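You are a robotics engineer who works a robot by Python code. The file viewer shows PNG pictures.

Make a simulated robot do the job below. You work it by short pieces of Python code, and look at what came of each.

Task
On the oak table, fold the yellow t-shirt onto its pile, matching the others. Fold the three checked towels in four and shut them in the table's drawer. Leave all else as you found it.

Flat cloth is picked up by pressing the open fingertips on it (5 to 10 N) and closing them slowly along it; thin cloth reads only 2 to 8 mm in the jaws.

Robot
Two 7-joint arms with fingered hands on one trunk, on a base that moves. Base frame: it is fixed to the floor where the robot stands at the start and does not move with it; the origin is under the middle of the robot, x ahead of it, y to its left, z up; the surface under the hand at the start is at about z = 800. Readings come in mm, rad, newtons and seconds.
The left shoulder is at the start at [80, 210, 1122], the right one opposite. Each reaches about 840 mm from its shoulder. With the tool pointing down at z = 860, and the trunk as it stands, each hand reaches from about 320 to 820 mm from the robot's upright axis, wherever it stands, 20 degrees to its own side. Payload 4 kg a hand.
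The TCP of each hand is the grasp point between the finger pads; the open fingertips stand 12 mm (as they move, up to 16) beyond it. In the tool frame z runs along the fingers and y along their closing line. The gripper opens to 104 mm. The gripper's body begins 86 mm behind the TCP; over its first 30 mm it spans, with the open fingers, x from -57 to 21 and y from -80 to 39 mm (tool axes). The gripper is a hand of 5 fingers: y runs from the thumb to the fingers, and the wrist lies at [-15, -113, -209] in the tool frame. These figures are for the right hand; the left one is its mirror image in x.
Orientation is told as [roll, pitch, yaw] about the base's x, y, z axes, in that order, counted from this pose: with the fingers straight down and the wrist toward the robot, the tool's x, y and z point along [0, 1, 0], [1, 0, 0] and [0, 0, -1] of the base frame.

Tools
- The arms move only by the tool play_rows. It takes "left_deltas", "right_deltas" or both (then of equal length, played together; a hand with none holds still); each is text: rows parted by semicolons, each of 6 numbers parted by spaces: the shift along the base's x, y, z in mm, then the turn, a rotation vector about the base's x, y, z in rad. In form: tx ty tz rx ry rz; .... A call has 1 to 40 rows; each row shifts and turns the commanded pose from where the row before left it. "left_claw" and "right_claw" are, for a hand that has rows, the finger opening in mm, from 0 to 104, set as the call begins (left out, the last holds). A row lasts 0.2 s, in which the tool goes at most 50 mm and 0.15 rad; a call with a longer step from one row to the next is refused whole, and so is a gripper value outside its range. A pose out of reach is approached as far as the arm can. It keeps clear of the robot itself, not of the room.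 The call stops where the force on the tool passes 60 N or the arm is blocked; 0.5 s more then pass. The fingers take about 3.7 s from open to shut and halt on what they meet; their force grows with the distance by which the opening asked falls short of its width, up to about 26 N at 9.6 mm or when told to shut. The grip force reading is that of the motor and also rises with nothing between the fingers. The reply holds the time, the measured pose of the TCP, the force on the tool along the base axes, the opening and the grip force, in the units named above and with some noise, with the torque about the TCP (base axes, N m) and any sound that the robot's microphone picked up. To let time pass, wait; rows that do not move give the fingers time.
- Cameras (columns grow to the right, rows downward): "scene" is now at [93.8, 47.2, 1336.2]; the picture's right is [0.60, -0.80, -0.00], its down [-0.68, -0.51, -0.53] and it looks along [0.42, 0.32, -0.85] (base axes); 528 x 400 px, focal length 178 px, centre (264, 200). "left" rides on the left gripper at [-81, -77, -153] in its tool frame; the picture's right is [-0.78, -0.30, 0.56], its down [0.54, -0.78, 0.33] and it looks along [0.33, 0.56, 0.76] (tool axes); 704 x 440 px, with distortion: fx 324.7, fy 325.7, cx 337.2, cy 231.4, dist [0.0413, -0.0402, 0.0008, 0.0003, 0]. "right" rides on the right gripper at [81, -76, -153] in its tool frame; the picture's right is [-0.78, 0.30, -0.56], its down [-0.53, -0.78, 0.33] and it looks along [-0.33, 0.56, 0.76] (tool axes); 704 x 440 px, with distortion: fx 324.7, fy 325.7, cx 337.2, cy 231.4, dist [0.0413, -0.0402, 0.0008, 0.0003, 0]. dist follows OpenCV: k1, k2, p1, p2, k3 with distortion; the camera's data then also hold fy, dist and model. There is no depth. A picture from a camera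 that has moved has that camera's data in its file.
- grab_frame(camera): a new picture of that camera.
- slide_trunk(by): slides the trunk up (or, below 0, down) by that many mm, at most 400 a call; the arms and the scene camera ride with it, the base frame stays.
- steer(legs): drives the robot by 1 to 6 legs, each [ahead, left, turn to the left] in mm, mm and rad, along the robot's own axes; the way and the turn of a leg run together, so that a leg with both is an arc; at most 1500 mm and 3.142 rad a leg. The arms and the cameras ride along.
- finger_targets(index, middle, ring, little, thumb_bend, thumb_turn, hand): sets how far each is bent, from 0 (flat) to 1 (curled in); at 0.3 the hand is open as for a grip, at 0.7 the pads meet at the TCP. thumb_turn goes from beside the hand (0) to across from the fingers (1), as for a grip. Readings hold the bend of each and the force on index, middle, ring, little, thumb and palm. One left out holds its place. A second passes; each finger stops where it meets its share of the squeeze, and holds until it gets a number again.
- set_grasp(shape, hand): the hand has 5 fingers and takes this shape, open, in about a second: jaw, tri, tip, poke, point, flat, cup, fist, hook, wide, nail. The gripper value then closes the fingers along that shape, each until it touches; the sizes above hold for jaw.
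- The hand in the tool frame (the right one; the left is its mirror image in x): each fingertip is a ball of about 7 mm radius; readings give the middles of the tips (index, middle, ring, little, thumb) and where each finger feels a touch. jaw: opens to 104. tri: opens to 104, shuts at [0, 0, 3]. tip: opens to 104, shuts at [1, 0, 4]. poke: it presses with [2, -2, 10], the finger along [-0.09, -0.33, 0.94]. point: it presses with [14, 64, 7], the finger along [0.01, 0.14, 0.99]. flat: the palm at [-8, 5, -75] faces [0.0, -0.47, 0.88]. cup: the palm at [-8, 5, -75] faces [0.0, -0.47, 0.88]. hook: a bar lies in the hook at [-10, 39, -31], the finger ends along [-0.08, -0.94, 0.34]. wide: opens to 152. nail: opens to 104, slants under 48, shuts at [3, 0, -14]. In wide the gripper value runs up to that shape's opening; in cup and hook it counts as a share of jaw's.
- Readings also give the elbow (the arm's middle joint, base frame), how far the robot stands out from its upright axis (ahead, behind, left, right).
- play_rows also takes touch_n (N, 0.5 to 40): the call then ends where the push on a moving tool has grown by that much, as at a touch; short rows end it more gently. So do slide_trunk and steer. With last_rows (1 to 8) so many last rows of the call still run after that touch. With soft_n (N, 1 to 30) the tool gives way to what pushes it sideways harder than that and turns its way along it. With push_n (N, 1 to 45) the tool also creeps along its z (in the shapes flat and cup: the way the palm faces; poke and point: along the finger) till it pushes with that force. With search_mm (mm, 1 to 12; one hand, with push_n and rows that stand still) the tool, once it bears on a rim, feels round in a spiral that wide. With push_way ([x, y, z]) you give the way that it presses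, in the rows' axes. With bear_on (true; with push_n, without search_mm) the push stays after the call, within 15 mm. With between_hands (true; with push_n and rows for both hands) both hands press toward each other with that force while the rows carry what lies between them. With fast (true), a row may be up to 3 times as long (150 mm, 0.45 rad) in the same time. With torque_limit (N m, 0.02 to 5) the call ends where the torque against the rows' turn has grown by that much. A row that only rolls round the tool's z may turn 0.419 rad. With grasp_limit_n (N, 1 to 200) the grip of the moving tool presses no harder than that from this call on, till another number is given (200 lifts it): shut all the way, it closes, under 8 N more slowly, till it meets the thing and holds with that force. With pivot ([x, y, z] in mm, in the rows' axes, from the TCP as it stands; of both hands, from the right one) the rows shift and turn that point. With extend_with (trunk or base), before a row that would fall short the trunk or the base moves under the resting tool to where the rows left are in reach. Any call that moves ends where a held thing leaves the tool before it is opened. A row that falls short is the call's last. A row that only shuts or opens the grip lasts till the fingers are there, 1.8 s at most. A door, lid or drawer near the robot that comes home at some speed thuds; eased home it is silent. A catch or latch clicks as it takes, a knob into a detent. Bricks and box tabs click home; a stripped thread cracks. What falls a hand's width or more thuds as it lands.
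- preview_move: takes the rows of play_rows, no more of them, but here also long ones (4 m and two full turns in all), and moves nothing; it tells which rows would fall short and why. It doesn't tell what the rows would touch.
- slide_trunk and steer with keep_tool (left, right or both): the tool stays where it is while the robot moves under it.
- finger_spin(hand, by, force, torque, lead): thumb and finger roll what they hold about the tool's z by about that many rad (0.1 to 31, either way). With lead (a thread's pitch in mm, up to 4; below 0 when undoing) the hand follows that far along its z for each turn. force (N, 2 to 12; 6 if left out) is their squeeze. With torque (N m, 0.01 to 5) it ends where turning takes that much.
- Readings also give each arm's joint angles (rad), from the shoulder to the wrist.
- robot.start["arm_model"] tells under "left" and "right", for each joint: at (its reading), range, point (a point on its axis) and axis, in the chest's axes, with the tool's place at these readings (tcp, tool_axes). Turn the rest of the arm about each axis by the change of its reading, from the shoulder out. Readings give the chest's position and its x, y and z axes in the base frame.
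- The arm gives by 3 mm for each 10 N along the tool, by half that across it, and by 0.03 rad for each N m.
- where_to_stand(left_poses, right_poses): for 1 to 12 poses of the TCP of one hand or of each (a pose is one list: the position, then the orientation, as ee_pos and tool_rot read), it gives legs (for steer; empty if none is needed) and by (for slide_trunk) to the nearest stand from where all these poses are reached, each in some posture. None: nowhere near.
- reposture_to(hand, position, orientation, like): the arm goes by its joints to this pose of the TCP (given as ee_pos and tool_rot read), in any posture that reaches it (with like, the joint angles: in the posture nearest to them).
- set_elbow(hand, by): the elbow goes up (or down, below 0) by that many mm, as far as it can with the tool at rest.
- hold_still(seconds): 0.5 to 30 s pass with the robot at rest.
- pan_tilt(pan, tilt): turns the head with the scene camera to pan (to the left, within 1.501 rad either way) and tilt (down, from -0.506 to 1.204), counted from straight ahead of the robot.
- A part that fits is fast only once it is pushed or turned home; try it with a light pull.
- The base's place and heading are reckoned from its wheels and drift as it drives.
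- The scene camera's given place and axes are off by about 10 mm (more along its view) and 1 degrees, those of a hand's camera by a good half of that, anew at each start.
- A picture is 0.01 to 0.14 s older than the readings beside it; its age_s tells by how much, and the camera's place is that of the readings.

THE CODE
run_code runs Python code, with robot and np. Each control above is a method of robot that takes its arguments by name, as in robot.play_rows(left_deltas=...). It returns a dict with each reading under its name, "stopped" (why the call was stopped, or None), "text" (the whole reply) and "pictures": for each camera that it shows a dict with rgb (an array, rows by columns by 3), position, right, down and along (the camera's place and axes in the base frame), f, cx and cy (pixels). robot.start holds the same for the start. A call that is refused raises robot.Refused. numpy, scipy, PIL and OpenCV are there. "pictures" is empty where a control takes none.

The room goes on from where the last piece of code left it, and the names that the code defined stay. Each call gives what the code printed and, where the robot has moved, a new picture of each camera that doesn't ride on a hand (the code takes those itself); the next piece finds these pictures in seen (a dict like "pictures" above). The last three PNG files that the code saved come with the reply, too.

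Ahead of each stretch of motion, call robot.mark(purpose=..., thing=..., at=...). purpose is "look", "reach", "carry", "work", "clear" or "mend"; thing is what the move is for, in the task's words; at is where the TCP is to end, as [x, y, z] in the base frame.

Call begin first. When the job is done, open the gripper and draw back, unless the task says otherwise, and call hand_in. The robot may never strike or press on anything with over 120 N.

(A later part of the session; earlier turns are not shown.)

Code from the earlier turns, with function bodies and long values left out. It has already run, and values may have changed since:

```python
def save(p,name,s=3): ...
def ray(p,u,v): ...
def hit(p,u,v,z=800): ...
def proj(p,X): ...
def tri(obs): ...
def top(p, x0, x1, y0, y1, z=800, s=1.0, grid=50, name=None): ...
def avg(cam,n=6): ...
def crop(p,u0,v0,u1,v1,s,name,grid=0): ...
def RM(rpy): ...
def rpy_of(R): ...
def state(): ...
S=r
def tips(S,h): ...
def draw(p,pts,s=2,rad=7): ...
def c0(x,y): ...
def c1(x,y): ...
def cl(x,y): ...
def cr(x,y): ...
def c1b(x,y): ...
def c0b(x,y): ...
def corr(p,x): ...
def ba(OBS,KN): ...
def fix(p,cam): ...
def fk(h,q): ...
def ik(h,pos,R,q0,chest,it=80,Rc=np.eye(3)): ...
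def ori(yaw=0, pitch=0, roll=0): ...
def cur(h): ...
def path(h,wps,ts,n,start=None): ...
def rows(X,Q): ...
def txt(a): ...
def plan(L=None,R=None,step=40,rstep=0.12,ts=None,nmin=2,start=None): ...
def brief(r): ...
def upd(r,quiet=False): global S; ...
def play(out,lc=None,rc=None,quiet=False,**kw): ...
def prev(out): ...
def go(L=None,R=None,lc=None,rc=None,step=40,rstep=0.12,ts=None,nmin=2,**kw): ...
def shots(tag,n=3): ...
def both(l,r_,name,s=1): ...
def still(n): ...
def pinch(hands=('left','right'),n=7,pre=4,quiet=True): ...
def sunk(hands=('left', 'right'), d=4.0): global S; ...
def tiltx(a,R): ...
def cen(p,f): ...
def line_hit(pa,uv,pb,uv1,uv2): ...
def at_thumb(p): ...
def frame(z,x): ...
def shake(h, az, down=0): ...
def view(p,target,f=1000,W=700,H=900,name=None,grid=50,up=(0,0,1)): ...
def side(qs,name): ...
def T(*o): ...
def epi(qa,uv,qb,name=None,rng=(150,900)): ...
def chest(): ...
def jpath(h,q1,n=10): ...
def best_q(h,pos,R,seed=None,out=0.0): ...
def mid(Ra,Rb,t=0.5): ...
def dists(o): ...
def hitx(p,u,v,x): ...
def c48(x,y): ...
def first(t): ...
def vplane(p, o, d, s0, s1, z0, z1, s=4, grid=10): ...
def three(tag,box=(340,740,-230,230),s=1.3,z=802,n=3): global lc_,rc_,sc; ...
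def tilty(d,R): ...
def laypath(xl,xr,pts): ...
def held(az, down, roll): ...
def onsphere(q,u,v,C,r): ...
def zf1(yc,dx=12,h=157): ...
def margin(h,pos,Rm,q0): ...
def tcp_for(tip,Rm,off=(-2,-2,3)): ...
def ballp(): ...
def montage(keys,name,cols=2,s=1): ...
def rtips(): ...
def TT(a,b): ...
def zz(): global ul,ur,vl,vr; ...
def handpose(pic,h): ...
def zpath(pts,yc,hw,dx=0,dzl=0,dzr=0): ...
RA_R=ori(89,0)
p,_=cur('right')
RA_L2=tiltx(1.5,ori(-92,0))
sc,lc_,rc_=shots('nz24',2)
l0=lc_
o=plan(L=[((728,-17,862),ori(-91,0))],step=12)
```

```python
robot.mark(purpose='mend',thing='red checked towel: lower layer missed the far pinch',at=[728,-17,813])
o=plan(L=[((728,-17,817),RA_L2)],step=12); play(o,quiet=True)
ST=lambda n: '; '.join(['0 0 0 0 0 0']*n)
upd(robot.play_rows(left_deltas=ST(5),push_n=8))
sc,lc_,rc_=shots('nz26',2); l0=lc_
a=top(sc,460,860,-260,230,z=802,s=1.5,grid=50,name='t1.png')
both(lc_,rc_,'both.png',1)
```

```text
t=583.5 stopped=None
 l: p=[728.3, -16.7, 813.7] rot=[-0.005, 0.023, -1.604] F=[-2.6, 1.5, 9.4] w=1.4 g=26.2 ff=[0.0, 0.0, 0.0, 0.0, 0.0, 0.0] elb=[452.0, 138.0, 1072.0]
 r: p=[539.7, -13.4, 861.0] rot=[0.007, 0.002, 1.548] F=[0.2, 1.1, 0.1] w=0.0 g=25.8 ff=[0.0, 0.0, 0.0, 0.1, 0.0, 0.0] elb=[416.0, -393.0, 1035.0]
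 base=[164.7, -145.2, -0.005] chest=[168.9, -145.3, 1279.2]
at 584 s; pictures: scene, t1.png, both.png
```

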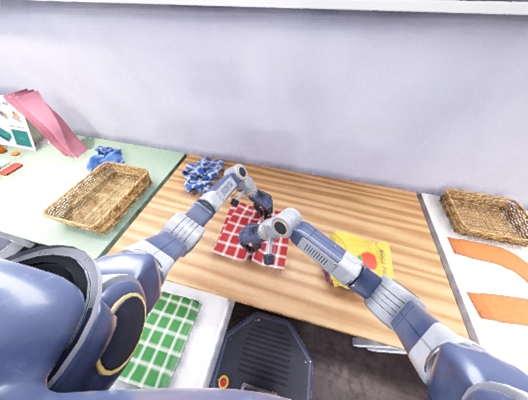

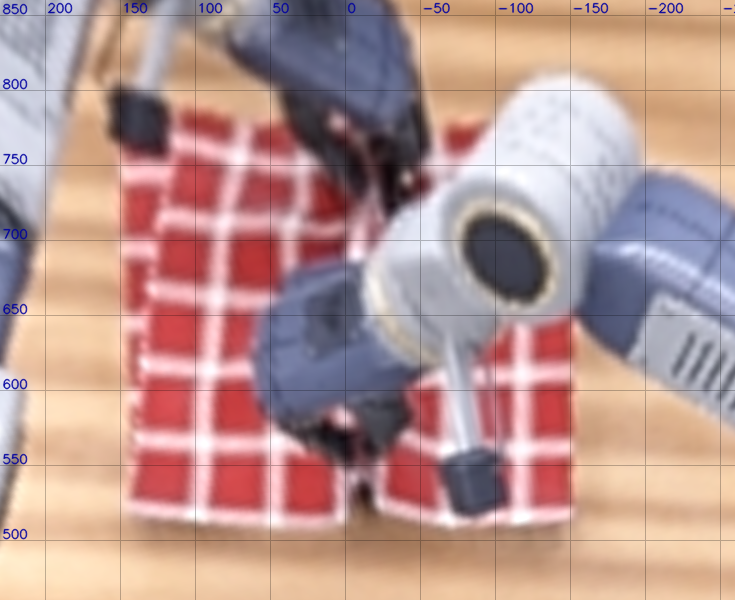

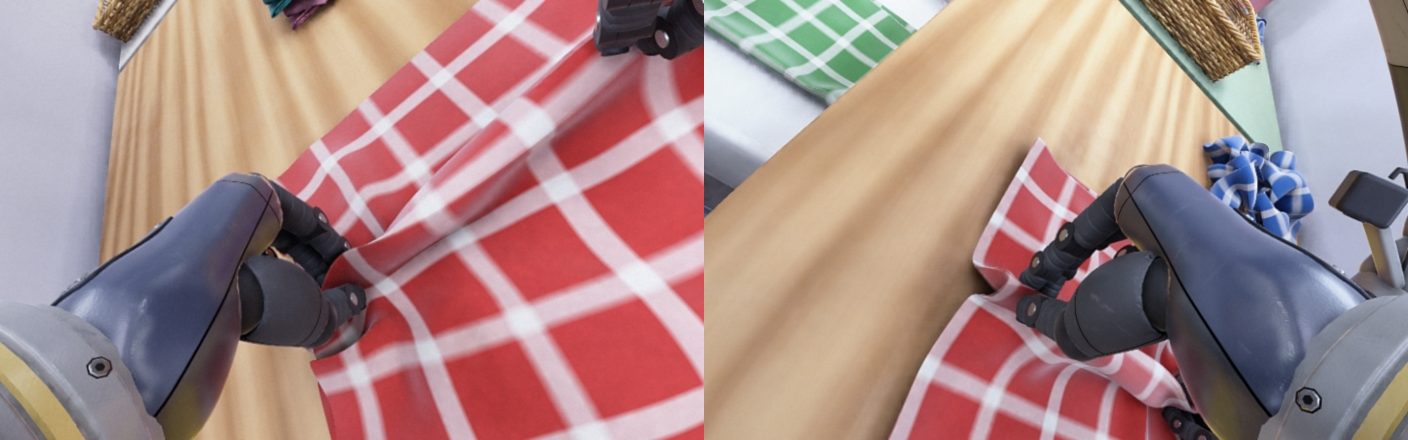

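```python
upd(robot.play_rows(left_deltas=ST(3),push_n=8,left_claw=70))
print(tips(S,'left').round(1))
sc,lc_,rc_=shots('nz27',2)
a=top(sc,460,860,-260,230,z=802,s=1.5,grid=50,name='t1.png')
both(lc_,rc_,'both.png',1)
```

```text
t=588.5 stopped=None
 l: p=[728.8, -18.3, 813.2] rot=[-0.002, 0.012, -1.604] F=[-1.2, -1.6, 8.4] w=56.6 g=2.6 ff=[0.0, 0.0, 0.0, 0.0, 0.0, 0.0] elb=[452.0, 137.0, 1072.0]
 r: p=[539.5, -13.8, 861.2] rot=[0.007, 0.0, 1.548] F=[-1.1, 0.9, 0.6] w=0.0 g=26.1 ff=[0.1, 0.0, 0.1, 0.1, 0.0, 0.0] elb=[416.0, -394.0, 1035.0]
 base=[164.7, -145.3, -0.005] chest=[168.9, -145.8, 1279.2]
[[721.7 -55.4 808.4]
 [738.2 -58.2 809.6]
 [754.5 -53.8 812.7]
 [770.5 -52.2 823.7]
 [729.8  12.7 810.9]]
at 589 s; pictures: scene, t1.png, both.png
```

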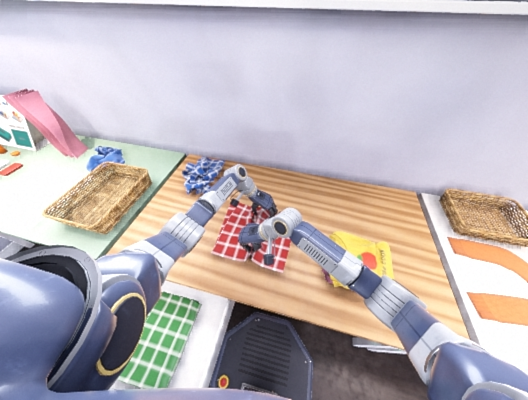

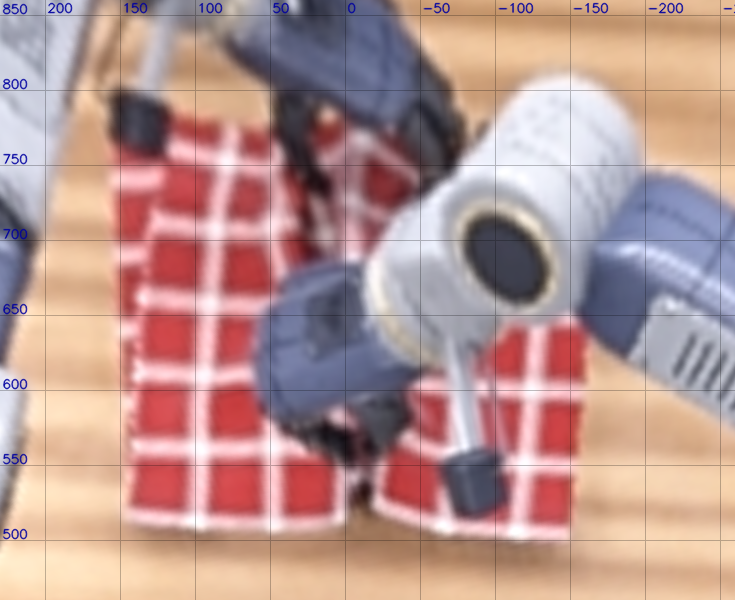

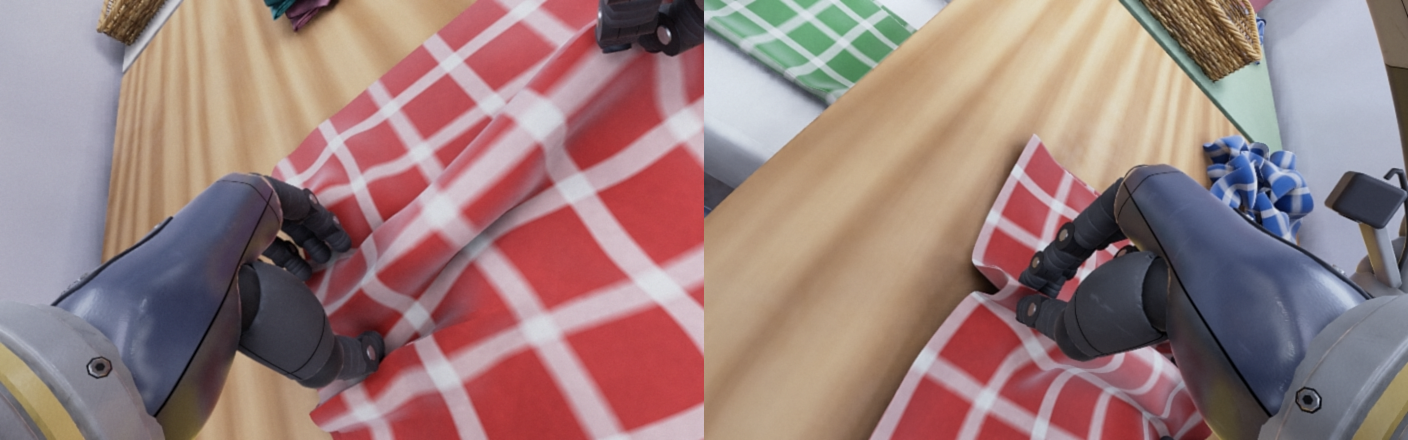

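```python
print('before',S['left_tool_rot'],S['left_torque'],S['left_ft_force'])
d=np.radians(-2.1)/3
upd(robot.play_rows(left_deltas='; '.join(['0 0 0 %.4f 0 0'%d]*3)+'; '+ST(4),push_n=11))
print('after',S['left_tool_rot'],S['left_torque'],S['left_ft_force'], 'commanded tilt',np.radians(-0.6))
print(cur('left')[1][:,2]); print(tips(S,'left').round(1))
sc,lc_,rc_=shots('nz28',2)
both(lc_,rc_,'both.png',1)
```

```text
before [-0.002, 0.012, -1.604] [-0.4, -0.32, 0.12] [-1.2, -1.6, 8.4]
t=593.6 stopped=None
 l: p=[729.2, -17.4, 812.3] rot=[0.002, -0.014, -1.601] F=[-1.6, -1.2, 11.6] w=51.7 g=0.7 ff=[0.0, 0.0, 0.0, 0.1, 0.0, 0.0] elb=[452.0, 138.0, 1072.0]
 r: p=[539.4, -13.8, 861.3] rot=[0.007, 0.0, 1.548] F=[-0.8, 0.8, 1.2] w=0.0 g=26.0 ff=[0.0, 0.0, 0.0, 0.1, 0.1, 0.0] elb=[416.0, -393.0, 1035.0]
 base=[164.7, -145.3, -0.005] chest=[168.3, -145.8, 1279.2]
after [0.002, -0.014, -1.601] [0.09, -0.33, 0.13] [-1.6, -1.2, 11.6] commanded tilt -0.010471975511965976
[ 0.002 -0.014 -1.   ]
[[722.6 -51.4 808.2]
 [739.4 -52.4 809.8]
 [755.6 -46.4 811.8]
 [771.8 -48.3 824.7]
 [730.6  15.7 808.6]]
at 594 s; pictures: scene, both.png
```

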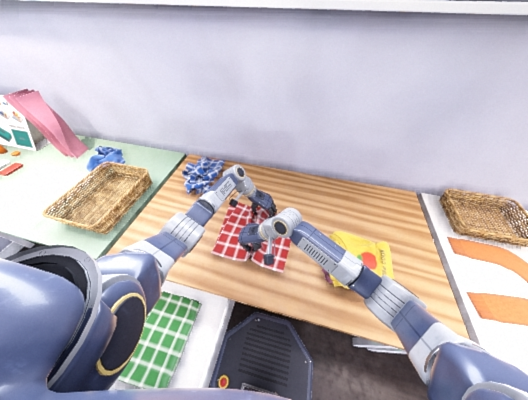

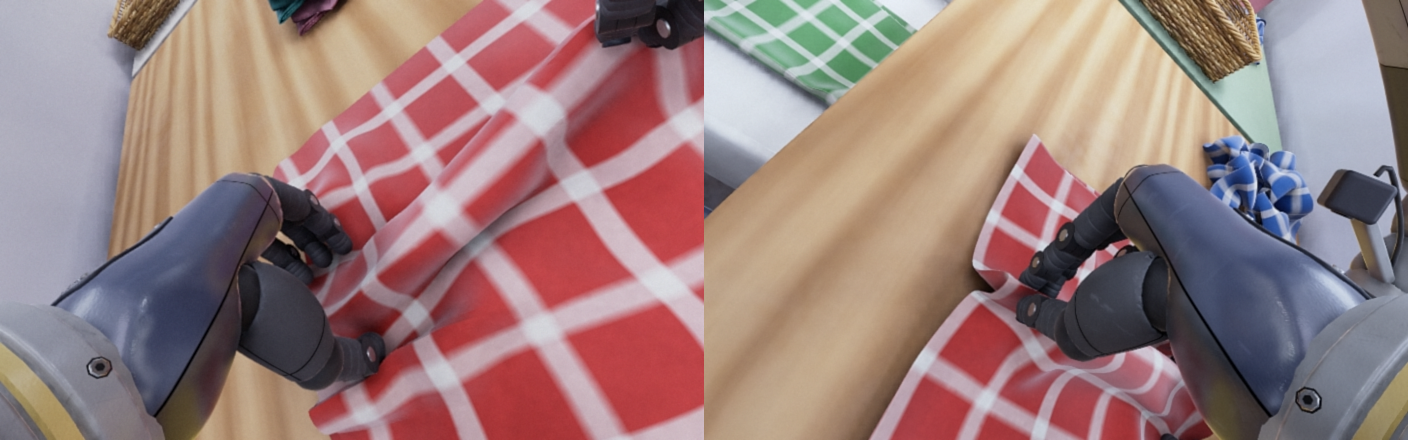

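```python
robot.mark(purpose='work',thing='red checked towel: second fold, far pinch',at=[728,-17,880])
upd(robot.play_rows(left_deltas=ST(2),push_n=11,left_claw=0))
print(S['left_torque'])
sc,lc_,rc_=shots('nz29',2); l0=lc_
a=top(sc,460,860,-260,230,z=802,s=1.5,grid=50,name='t1.png')
if S['left_grasp_force']>20:
    sunk(('left',))
    o=plan(L=[((728,-17,890),ori(-91,0))],R=[((538,-14,890),RA_R)],step=14); play(o)
    three('nz30',box=(460,860,-260,230),s=1.2)
```

```text
t=595.2 stopped=None
 l: p=[729.0, -17.4, 810.8] rot=[0.0, -0.021, -1.6] F=[-0.4, -0.8, 9.4] w=21.6 g=26.1 ff=[0.0, 0.0, 0.0, 0.0, 0.0, 0.0] elb=[452.0, 137.0, 1072.0]
 r: p=[539.2, -13.7, 861.3] rot=[0.007, 0.002, 1.548] F=[-1.0, 0.3, -0.2] w=0.0 g=25.7 ff=[0.0, 0.0, 0.0, 0.0, 0.0, 0.1] elb=[416.0, -393.0, 1035.0]
 base=[164.7, -145.3, -0.005] chest=[168.5, -145.7, 1279.2]
[-0.2, -0.13, 0.04]
t=597.9 stopped=None
 l: p=[726.9, -15.4, 889.3] rot=[-0.002, 0.009, -1.592] F=[-2.0, 0.6, -0.1] w=6.3 g=26.2 ff=[0.0, 0.0, 0.0, 0.0, 0.0, 0.0] elb=[448.0, 154.0, 1074.0]
 r: p=[538.3, -13.8, 889.8] rot=[0.0, -0.002, 1.557] F=[0.0, 0.7, -0.7] w=0.0 g=25.8 ff=[0.0, 0.0, 0.0, 0.0, 0.0, 0.0] elb=[423.0, -395.0, 1040.0]
 base=[164.7, -145.3, -0.005] chest=[170.0, -145.1, 1279.1]
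at 599 s; pictures: scene, t1.png, top.png, both.png
```

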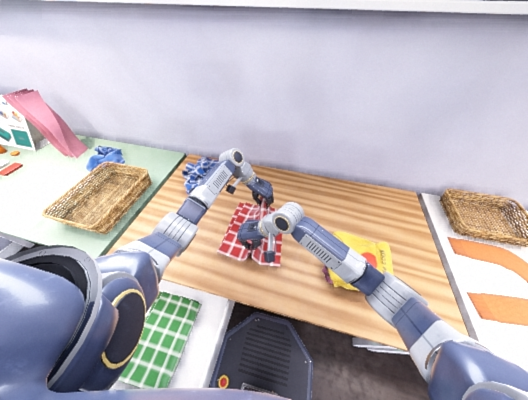

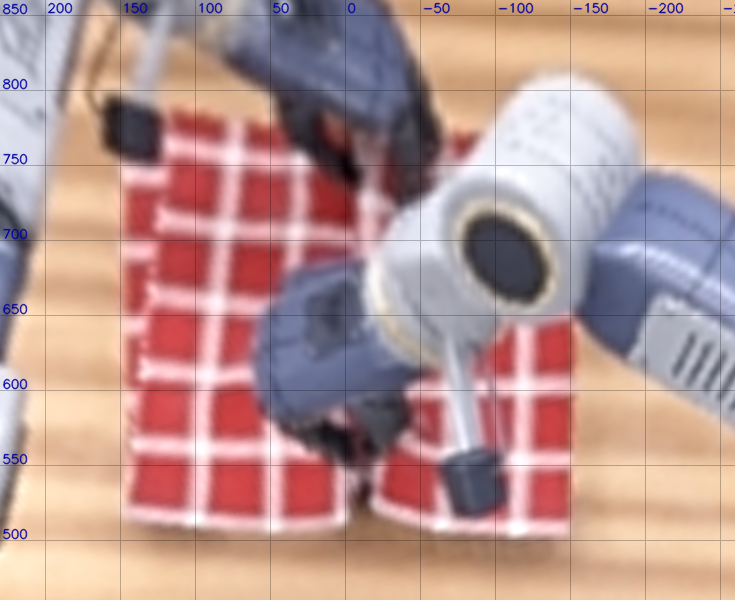

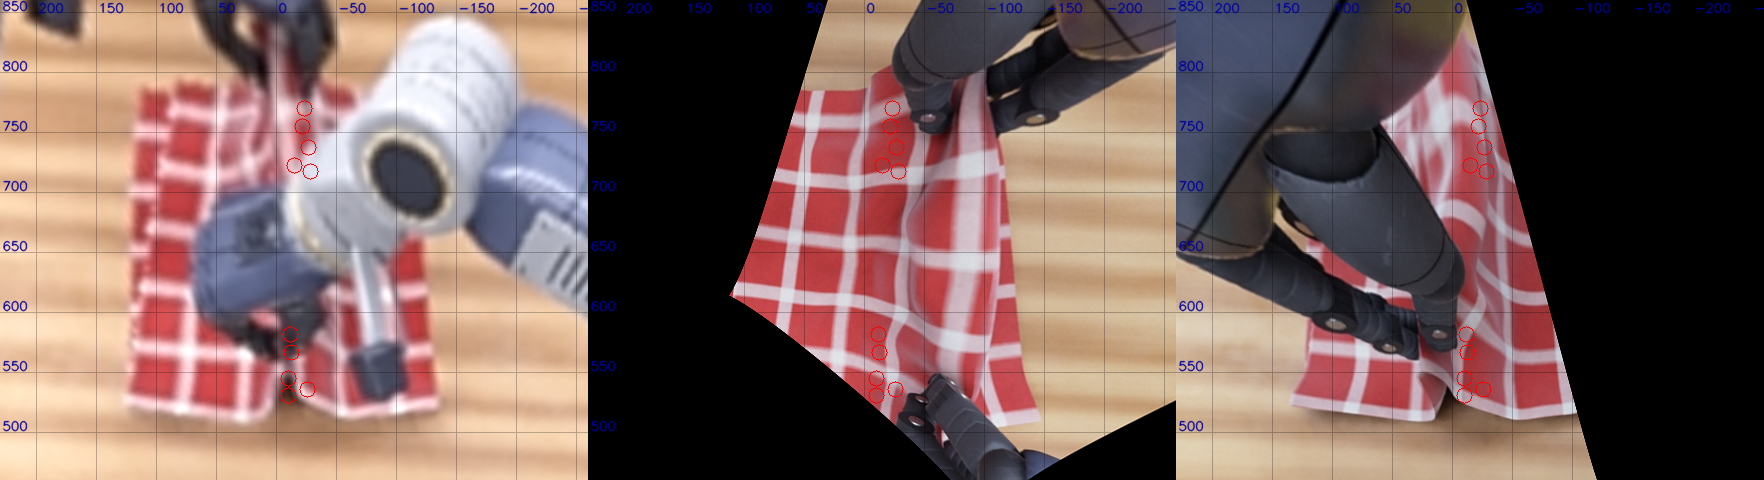

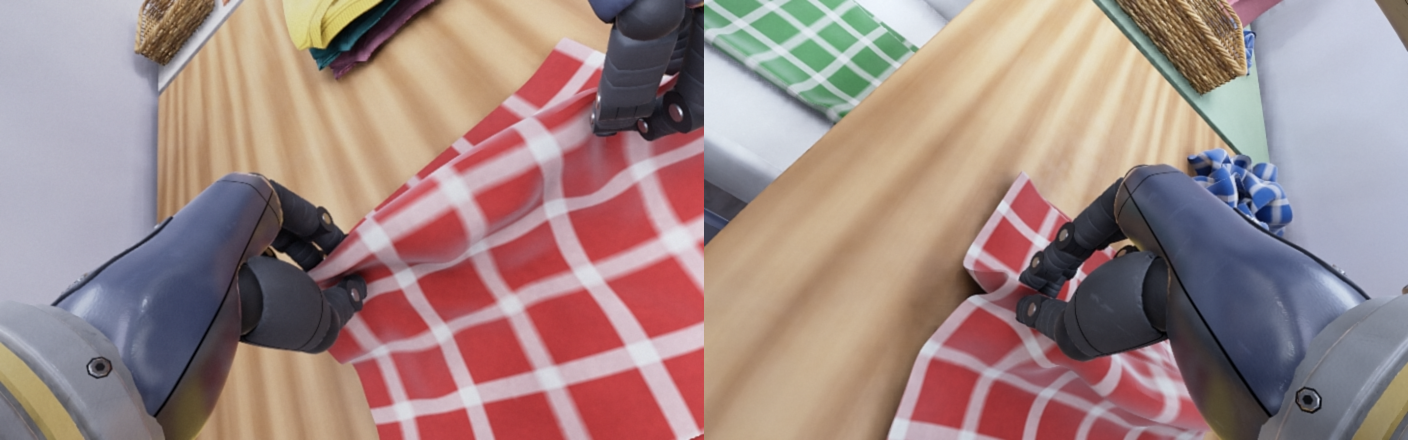

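```python
robot.mark(purpose='mend',thing='red checked towel: set down to stroke flat',at=[728,-17,826])
o=plan(L=[((728,-17,828),ori(-91,0))],R=[((538,-14,828),RA_R)],step=20); play(o,quiet=True)
r=robot.play_rows(left_deltas=ST(3)+'; 0 0 8 0 0 0; 0 0 20 0 0 0; 0 8 20 0 0 0; 0 25 6 0 0 0',right_deltas=ST(3)+'; 0 0 8 0 0 0; 0 0 20 0 0 0; 4 -8 20 0 0 0; 20 -25 6 0 0 0',left_claw=34,right_claw=34); upd(r)
three('nz31',box=(460,860,-260,230),s=1.2)
```

```text
t=602.6 stopped=None
 l: p=[728.0, 15.8, 881.7] rot=[-0.002, -0.003, -1.583] F=[-0.9, -0.4, 0.9] w=34.3 g=0.0 ff=[0.0, 0.0, 0.0, 0.1, 0.0, 0.0] elb=[443.0, 165.0, 1075.0]
 r: p=[562.3, -47.9, 882.1] rot=[0.0, -0.002, 1.557] F=[-2.3, 1.7, -0.2] w=35.1 g=0.1 ff=[0.0, 0.0, 0.0, 0.0, 0.0, 0.0] elb=[415.0, -412.0, 1037.0]
 base=[164.7, -145.3, -0.005] chest=[170.2, -145.2, 1278.8]
at 603 s; pictures: scene, top.png, both.png
```

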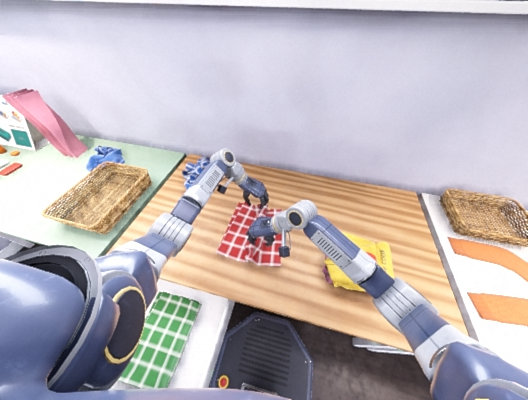

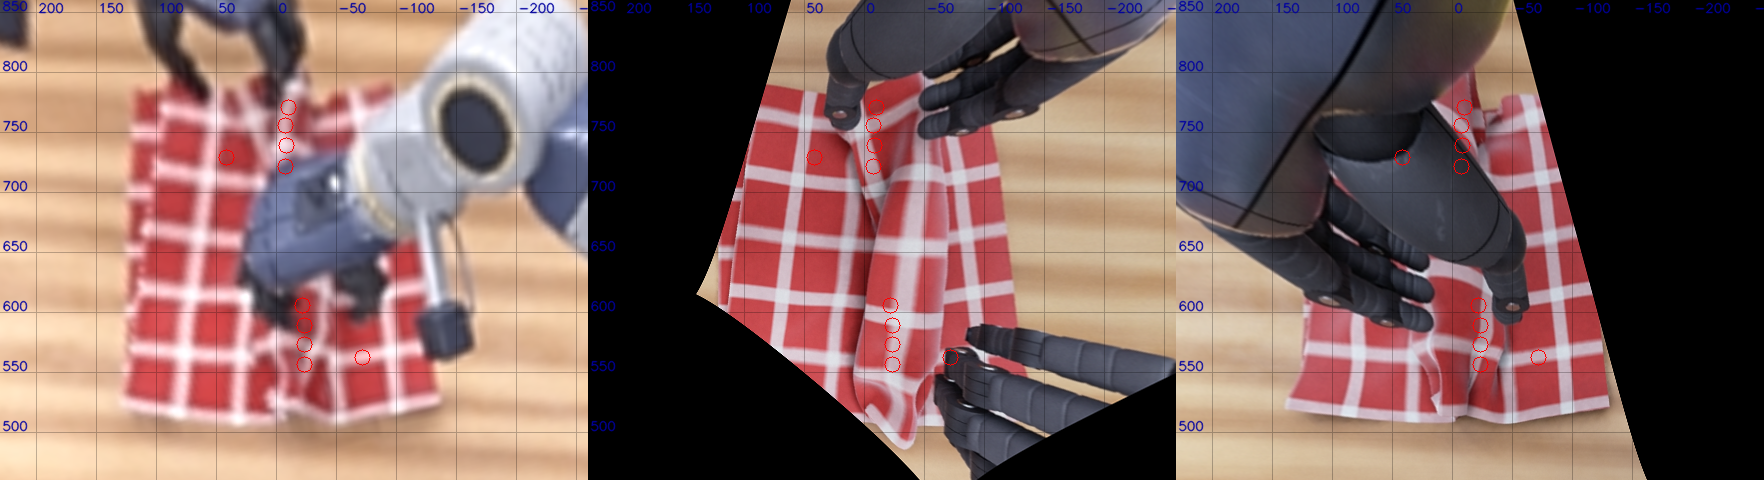

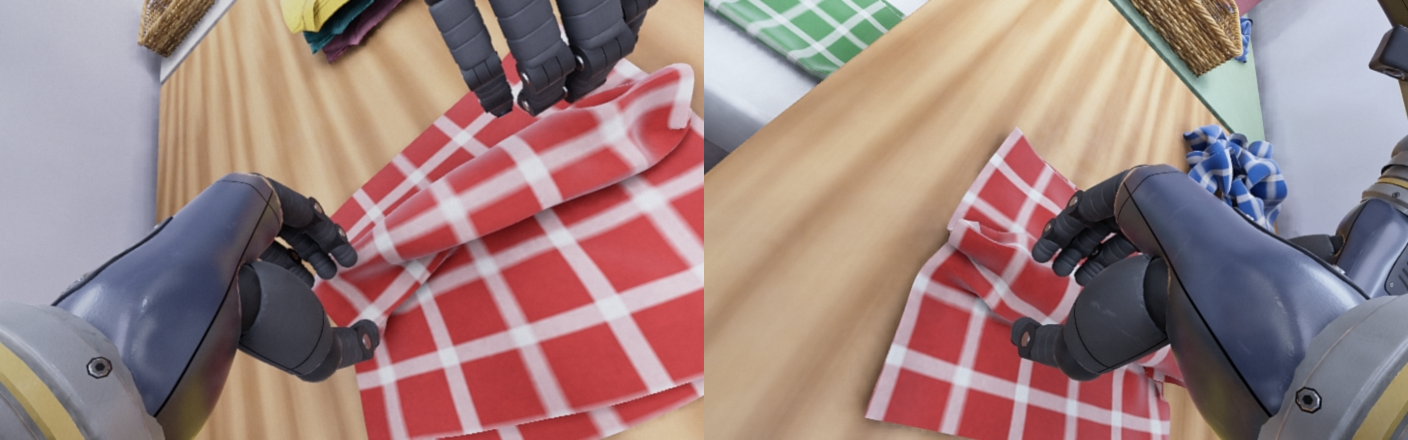

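```python
robot.mark(purpose='mend',thing='red checked towel: stroke flat',at=[700,135,813])
o=plan(L=[((710,60,865),ori(-91,0)),((700,78,835),ori(-91,0)),((700,79,818),ori(-91,0))],R=[((650,-90,878),RA_R),((688,-88,842),RA_R),((690,-88,819),RA_R)],step=20)
pv=prev(o); print(dists(o).round())
if 'every row is in reach' in pv['text']:
    play(o,lc=12,rc=12,quiet=True)
    upd(robot.play_rows(left_deltas=ST(5),right_deltas=ST(5),push_n=6))
    three('nz32',box=(460,860,-260,230),s=1.2)
```

```text
preview 11 rows: every row is in reach
left fingertips at the last pose, as now bent (base frame): [[693.0, 55.0, 814.0], [710.0, 55.0, 814.0], [727.0, 54.0, 818.0], [741.0, 52.0, 831.0], [700.0, 104.0, 815.0]]
right fingertips at the last pose, as now bent (base frame): [[684.0, -63.0, 815.0], [701.0, -64.0, 815.0], [717.0, -63.0, 818.0], [733.0, -62.0, 831.0], [689.0, -113.0, 816.0]]
[173. 166. 162. 161. 161. 162. 163. 165. 167. 167. 167.]
t=606.8 stopped=None
 l: p=[699.5, 79.1, 813.1] rot=[0.002, 0.004, -1.592] F=[-0.2, -1.1, 2.8] w=12.0 g=0.0 ff=[0.0, 0.0, 0.1, 0.1, 0.0, 0.0] elb=[416.0, 178.0, 1058.0]
 r: p=[690.5, -87.1, 813.3] rot=[0.0, -0.002, 1.546] F=[-1.5, -0.1, 7.9] w=11.1 g=0.1 ff=[0.0, 0.1, 0.0, 0.0, 0.1, 0.0] elb=[462.0, -377.0, 1072.0]
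 base=[164.7, -145.3, -0.005] chest=[168.7, -145.5, 1279.4]
at 607 s; pictures: scene, top.png, both.png
```

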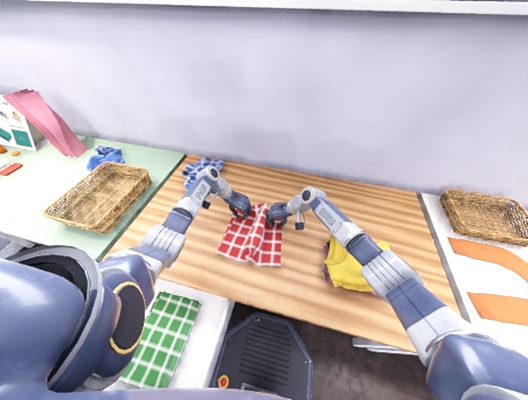

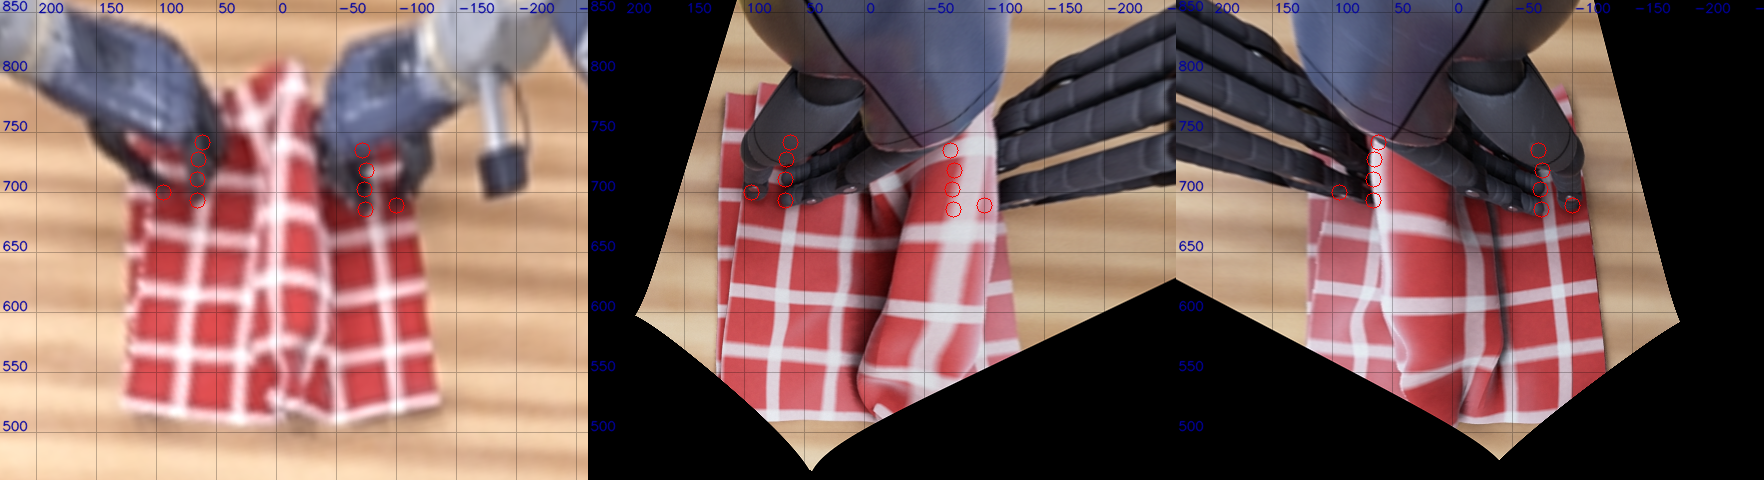

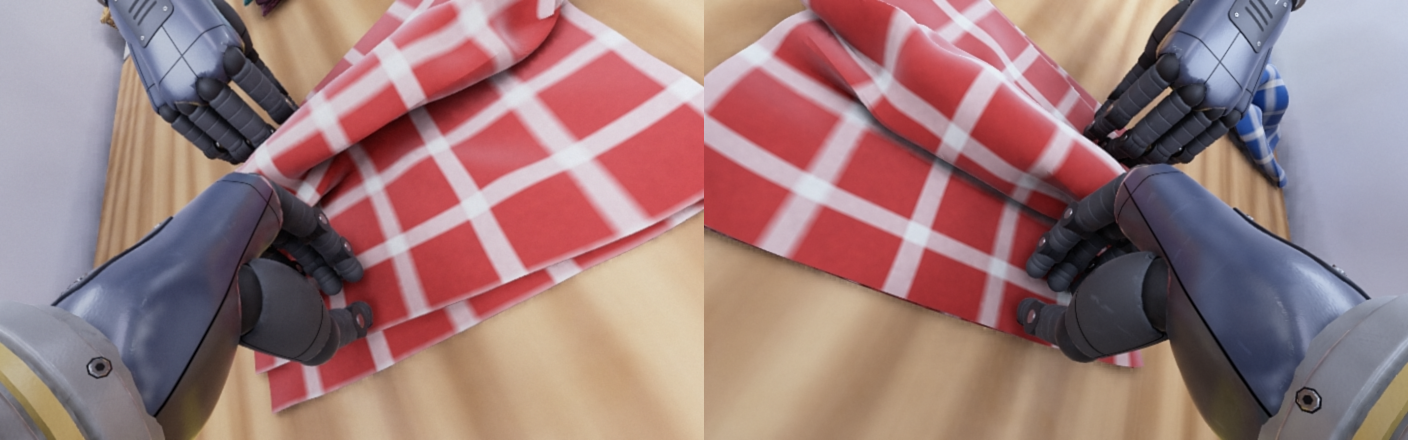

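```python
n=10
upd(robot.play_rows(left_deltas='; '.join(['0 5.8 0 0 0 0']*n),right_deltas='; '.join(['0 -7.5 0 0 0 0']*n),push_n=6))
three('nz33',box=(460,860,-260,230),s=1.2)
```

```text
t=609.3 stopped=None
 l: p=[699.9, 135.7, 813.0] rot=[0.002, 0.002, -1.592] F=[0.1, -1.7, 6.0] w=11.5 g=0.0 ff=[0.0, 0.0, 0.1, 0.0, 0.0, 0.1] elb=[423.0, 194.0, 1073.0]
 r: p=[690.4, -161.1, 813.1] rot=[-0.002, -0.002, 1.546] F=[-1.3, 3.3, 5.5] w=12.5 g=0.0 ff=[0.1, 0.0, 0.0, 0.1, 0.0, 0.0] elb=[438.0, -420.0, 1058.0]
 base=[164.7, -145.3, -0.005] chest=[168.9, -145.3, 1279.3]
at 609 s; pictures: scene, top.png, both.png
```

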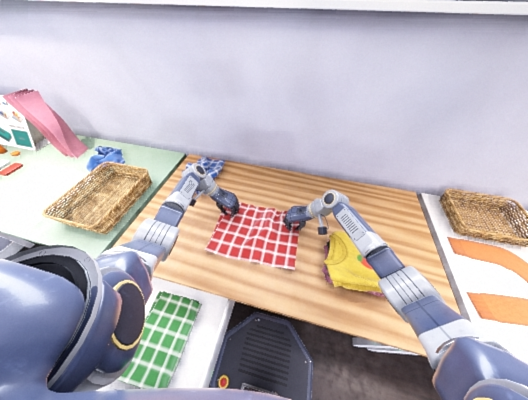

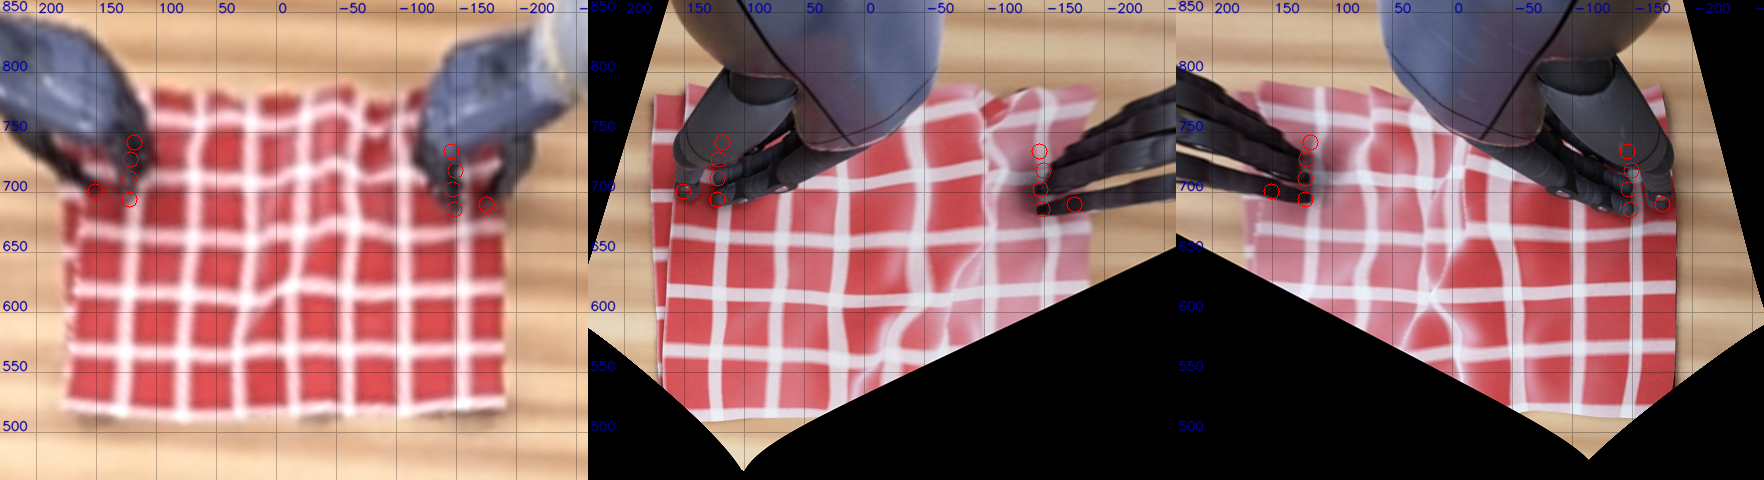

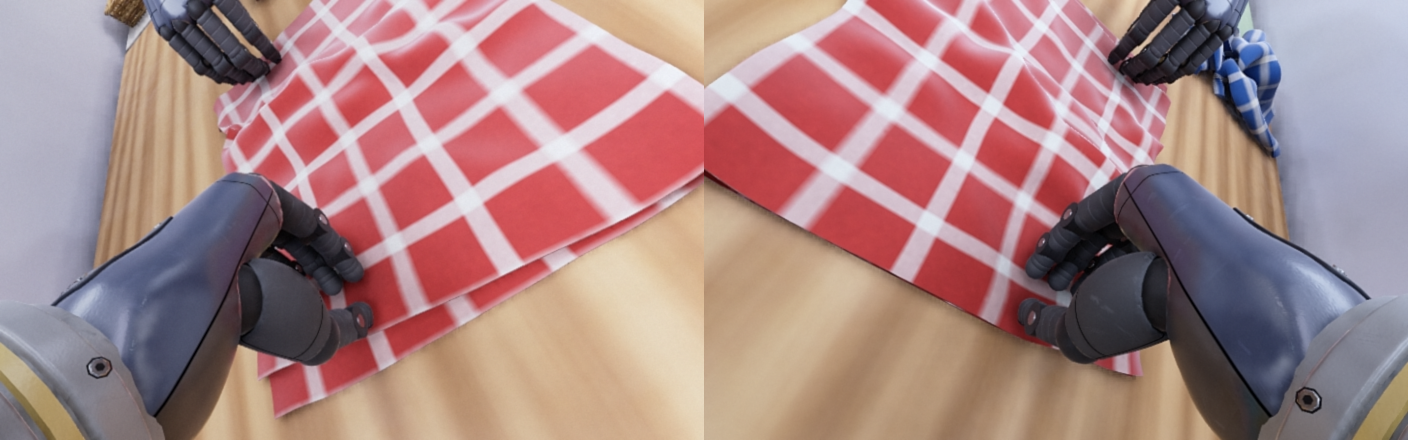

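```python
upd(robot.play_rows(right_deltas=ST(3),push_n=11,bear_on=True),quiet=True)
upd(robot.play_rows(left_deltas='; '.join(['0 4.7 0 0 0 0']*6),push_n=4))
three('nz34',box=(460,860,-260,230),s=1.2)
```

```text
t=612.2 stopped=None
 l: p=[699.5, 165.2, 813.0] rot=[0.003, 0.004, -1.592] F=[-1.5, -0.9, 1.9] w=13.4 g=4.7 ff=[0.0, 0.0, 0.0, 0.0, 0.0, 0.1] elb=[430.0, 201.0, 1084.0]
 r: p=[690.8, -161.1, 813.0] rot=[-0.002, 0.0, 1.545] F=[-2.9, 0.7, 11.2] w=11.9 g=0.1 ff=[0.0, 0.1, 0.0, 0.1, 0.0, 0.0] elb=[439.0, -419.0, 1058.0]
 base=[164.7, -145.3, -0.005] chest=[168.2, -145.3, 1279.3]
at 612 s; pictures: scene, top.png, both.png
```

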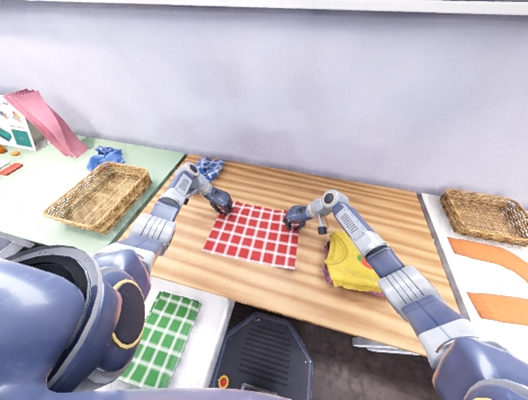

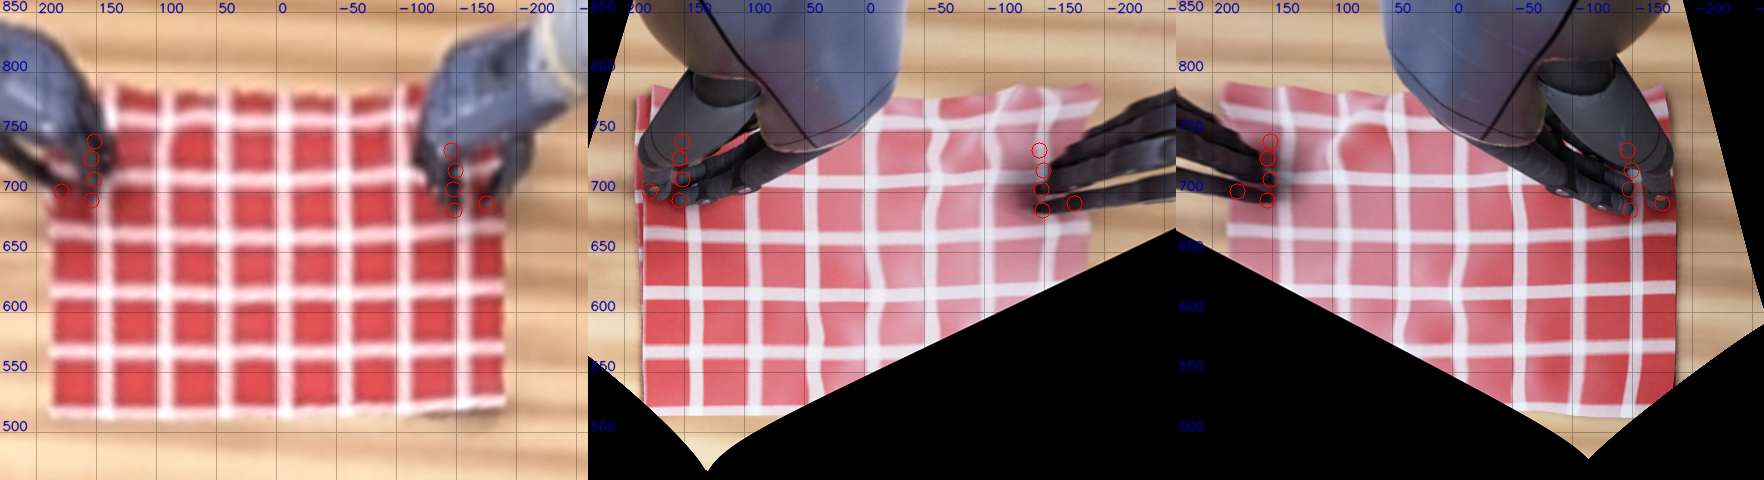

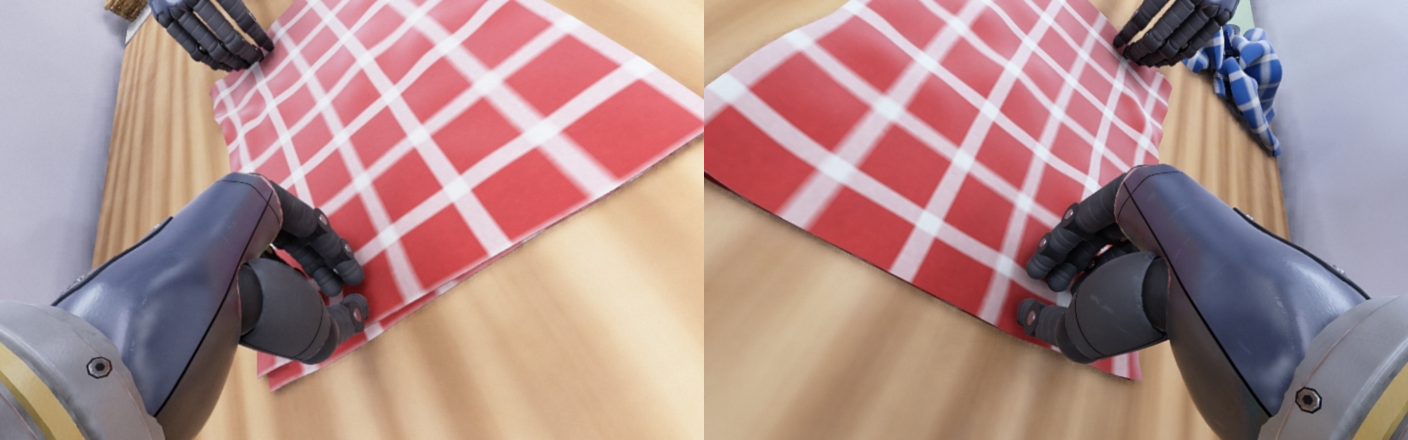

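```python
robot.mark(purpose='work',thing='red checked towel: second fold, near pinch',at=[538,-2,862])
sunk(('left',),1.5); sunk(('right',),4)
RA_L=ori(-90,0); RA_R=ori(90,0)
o=plan(L=[((700,165,835),RA_L),((715,110,862),RA_L),((730,30,864),RA_L),((730,0,860),RA_L)],R=[((690,-161,835),RA_R),((610,-110,862),RA_R),((543,-18,850),RA_R),((538,-2,834),RA_R)],step=24)
print(o['left'][:3].round(1),o['right'][:3].round(1))
pv=prev(o); print(dists(o).round())
if 'every row is in reach' in pv['text']:
    o1={h:o[h][:2] for h in o}; o2={h:o[h][2:] for h in o}
    play(o,lc=60,rc=60,quiet=True)
    three('nz35',box=(460,860,-260,230),s=1.2)
```

```text
[[ 0.  -0.   6.2 -0.   0.   0. ]
 [ 0.3 -0.1 12.5 -0.   0.   0. ]
 [ 0.9 -1.6 10.  -0.   0.   0. ]] [[-0.1  0.   6.9  0.   0.   0. ]
 [-0.4  0.  13.9  0.   0.   0. ]
 [-3.   1.3 10.6  0.   0.   0. ]]
preview 16 rows: every row is in reach
left fingertips at the last pose, as now bent (base frame): [[724.0, -10.0, 857.0], [741.0, -12.0, 857.0], [758.0, -8.0, 859.0], [772.0, -10.0, 872.0], [730.0, 9.0, 859.0]]
right fingertips at the last pose, as now bent (base frame): [[532.0, 10.0, 828.0], [548.0, 10.0, 828.0], [564.0, 10.0, 832.0], [580.0, 13.0, 844.0], [537.0, -17.0, 829.0]]
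[326. 326. 324. 310. 290. 269. 250. 234. 220. 209. 201. 197. 194. 193. 193. 194.]
at 616 s; pictures: scene, top.png, both.png
```

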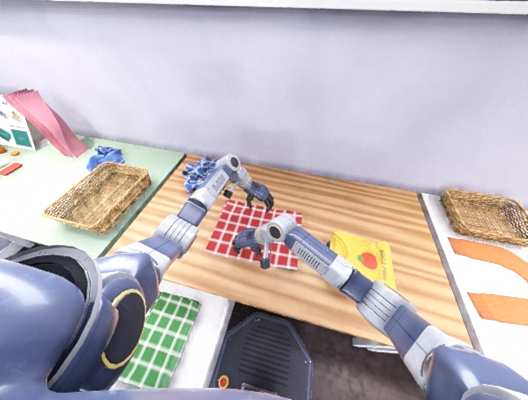

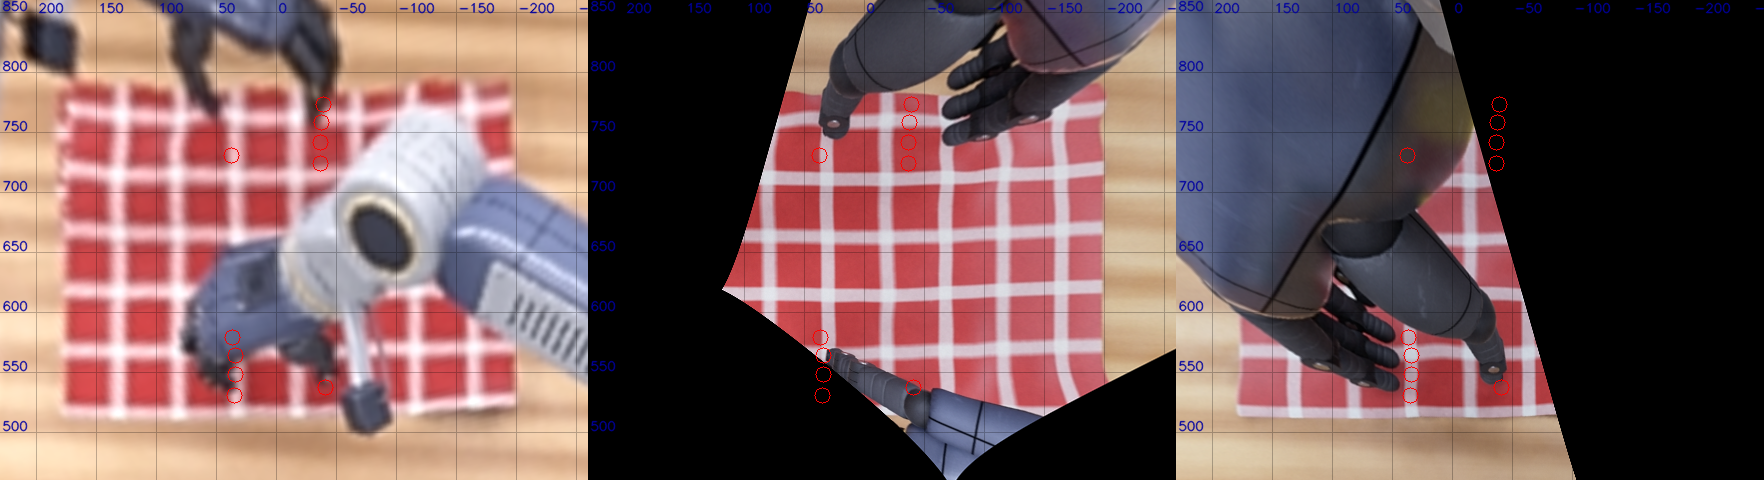

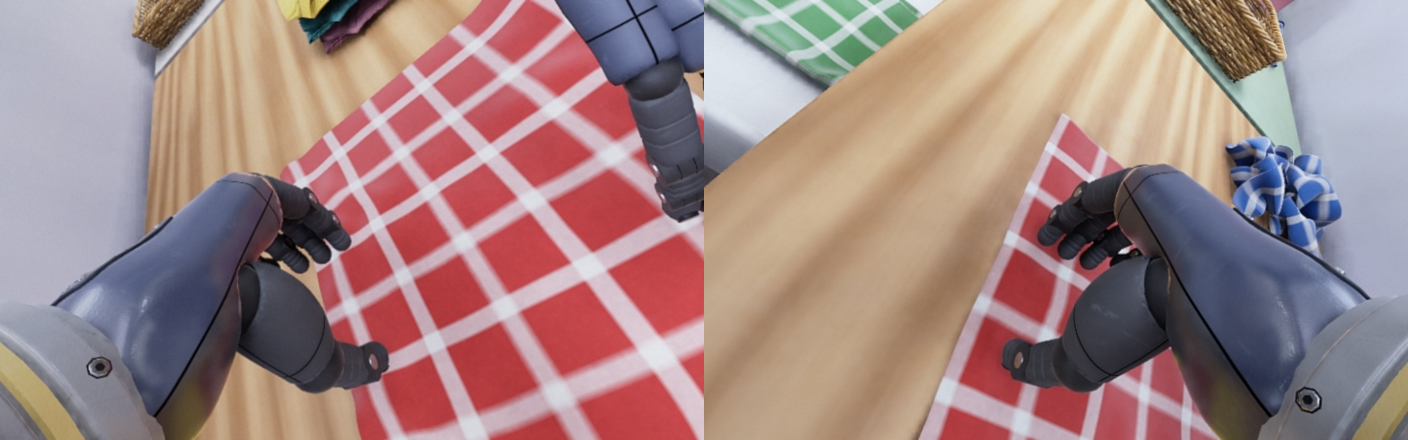

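```python
o=plan(L=[((728,-12,858),RA_L)],R=[((537,-11,826),RA_R),((537,-11,818),RA_R)],step=10); play(o,quiet=True)
pinch(('right',),n=9,pre=6)
sunk(('right',))
o=plan(R=[((537,-11,858),RA_R)],step=14); play(o)
three('nz36',box=(460,860,-260,230),s=1.2)
```

```text
pressed [([537.6, -10.9, 812.1], [-1.3, 0.7, 9.2])]
t=621.6 stopped=None
 l: p=[727.4, -12.2, 857.8] rot=[-0.002, -0.003, -1.571] F=[-0.7, 0.8, 0.8] w=59.6 g=0.0 ff=[0.0, 0.0, 0.1, 0.0, 0.1, 0.0] elb=[443.0, 147.0, 1067.0]
 r: p=[537.6, -10.4, 812.0] rot=[-0.007, -0.009, 1.571] F=[-1.2, -0.2, 7.9] w=2.8 g=26.1 ff=[0.1, 0.1, 0.1, 0.0, 0.0, 0.0] elb=[392.0, -383.0, 1018.0]
 base=[164.7, -145.3, -0.005] chest=[168.7, -145.6, 1279.0]
t=622.9 stopped=None
 l: p=[728.1, -11.9, 857.5] rot=[-0.002, -0.003, -1.571] F=[-0.6, 0.7, 0.7] w=59.6 g=0.1 ff=[0.0, 0.0, 0.0, 0.0, 0.0, 0.0] elb=[443.0, 147.0, 1067.0]
 r: p=[537.4, -11.9, 857.8] rot=[0.002, 0.002, 1.571] F=[-1.3, -0.7, -2.6] w=0.0 g=25.7 ff=[0.0, 0.1, 0.0, 0.0, 0.1, 0.1] elb=[403.0, -385.0, 1025.0]
 base=[164.7, -145.2, -0.005] chest=[170.0, -145.1, 1278.8]
at 623 s; pictures: scene, top.png, both.png
```

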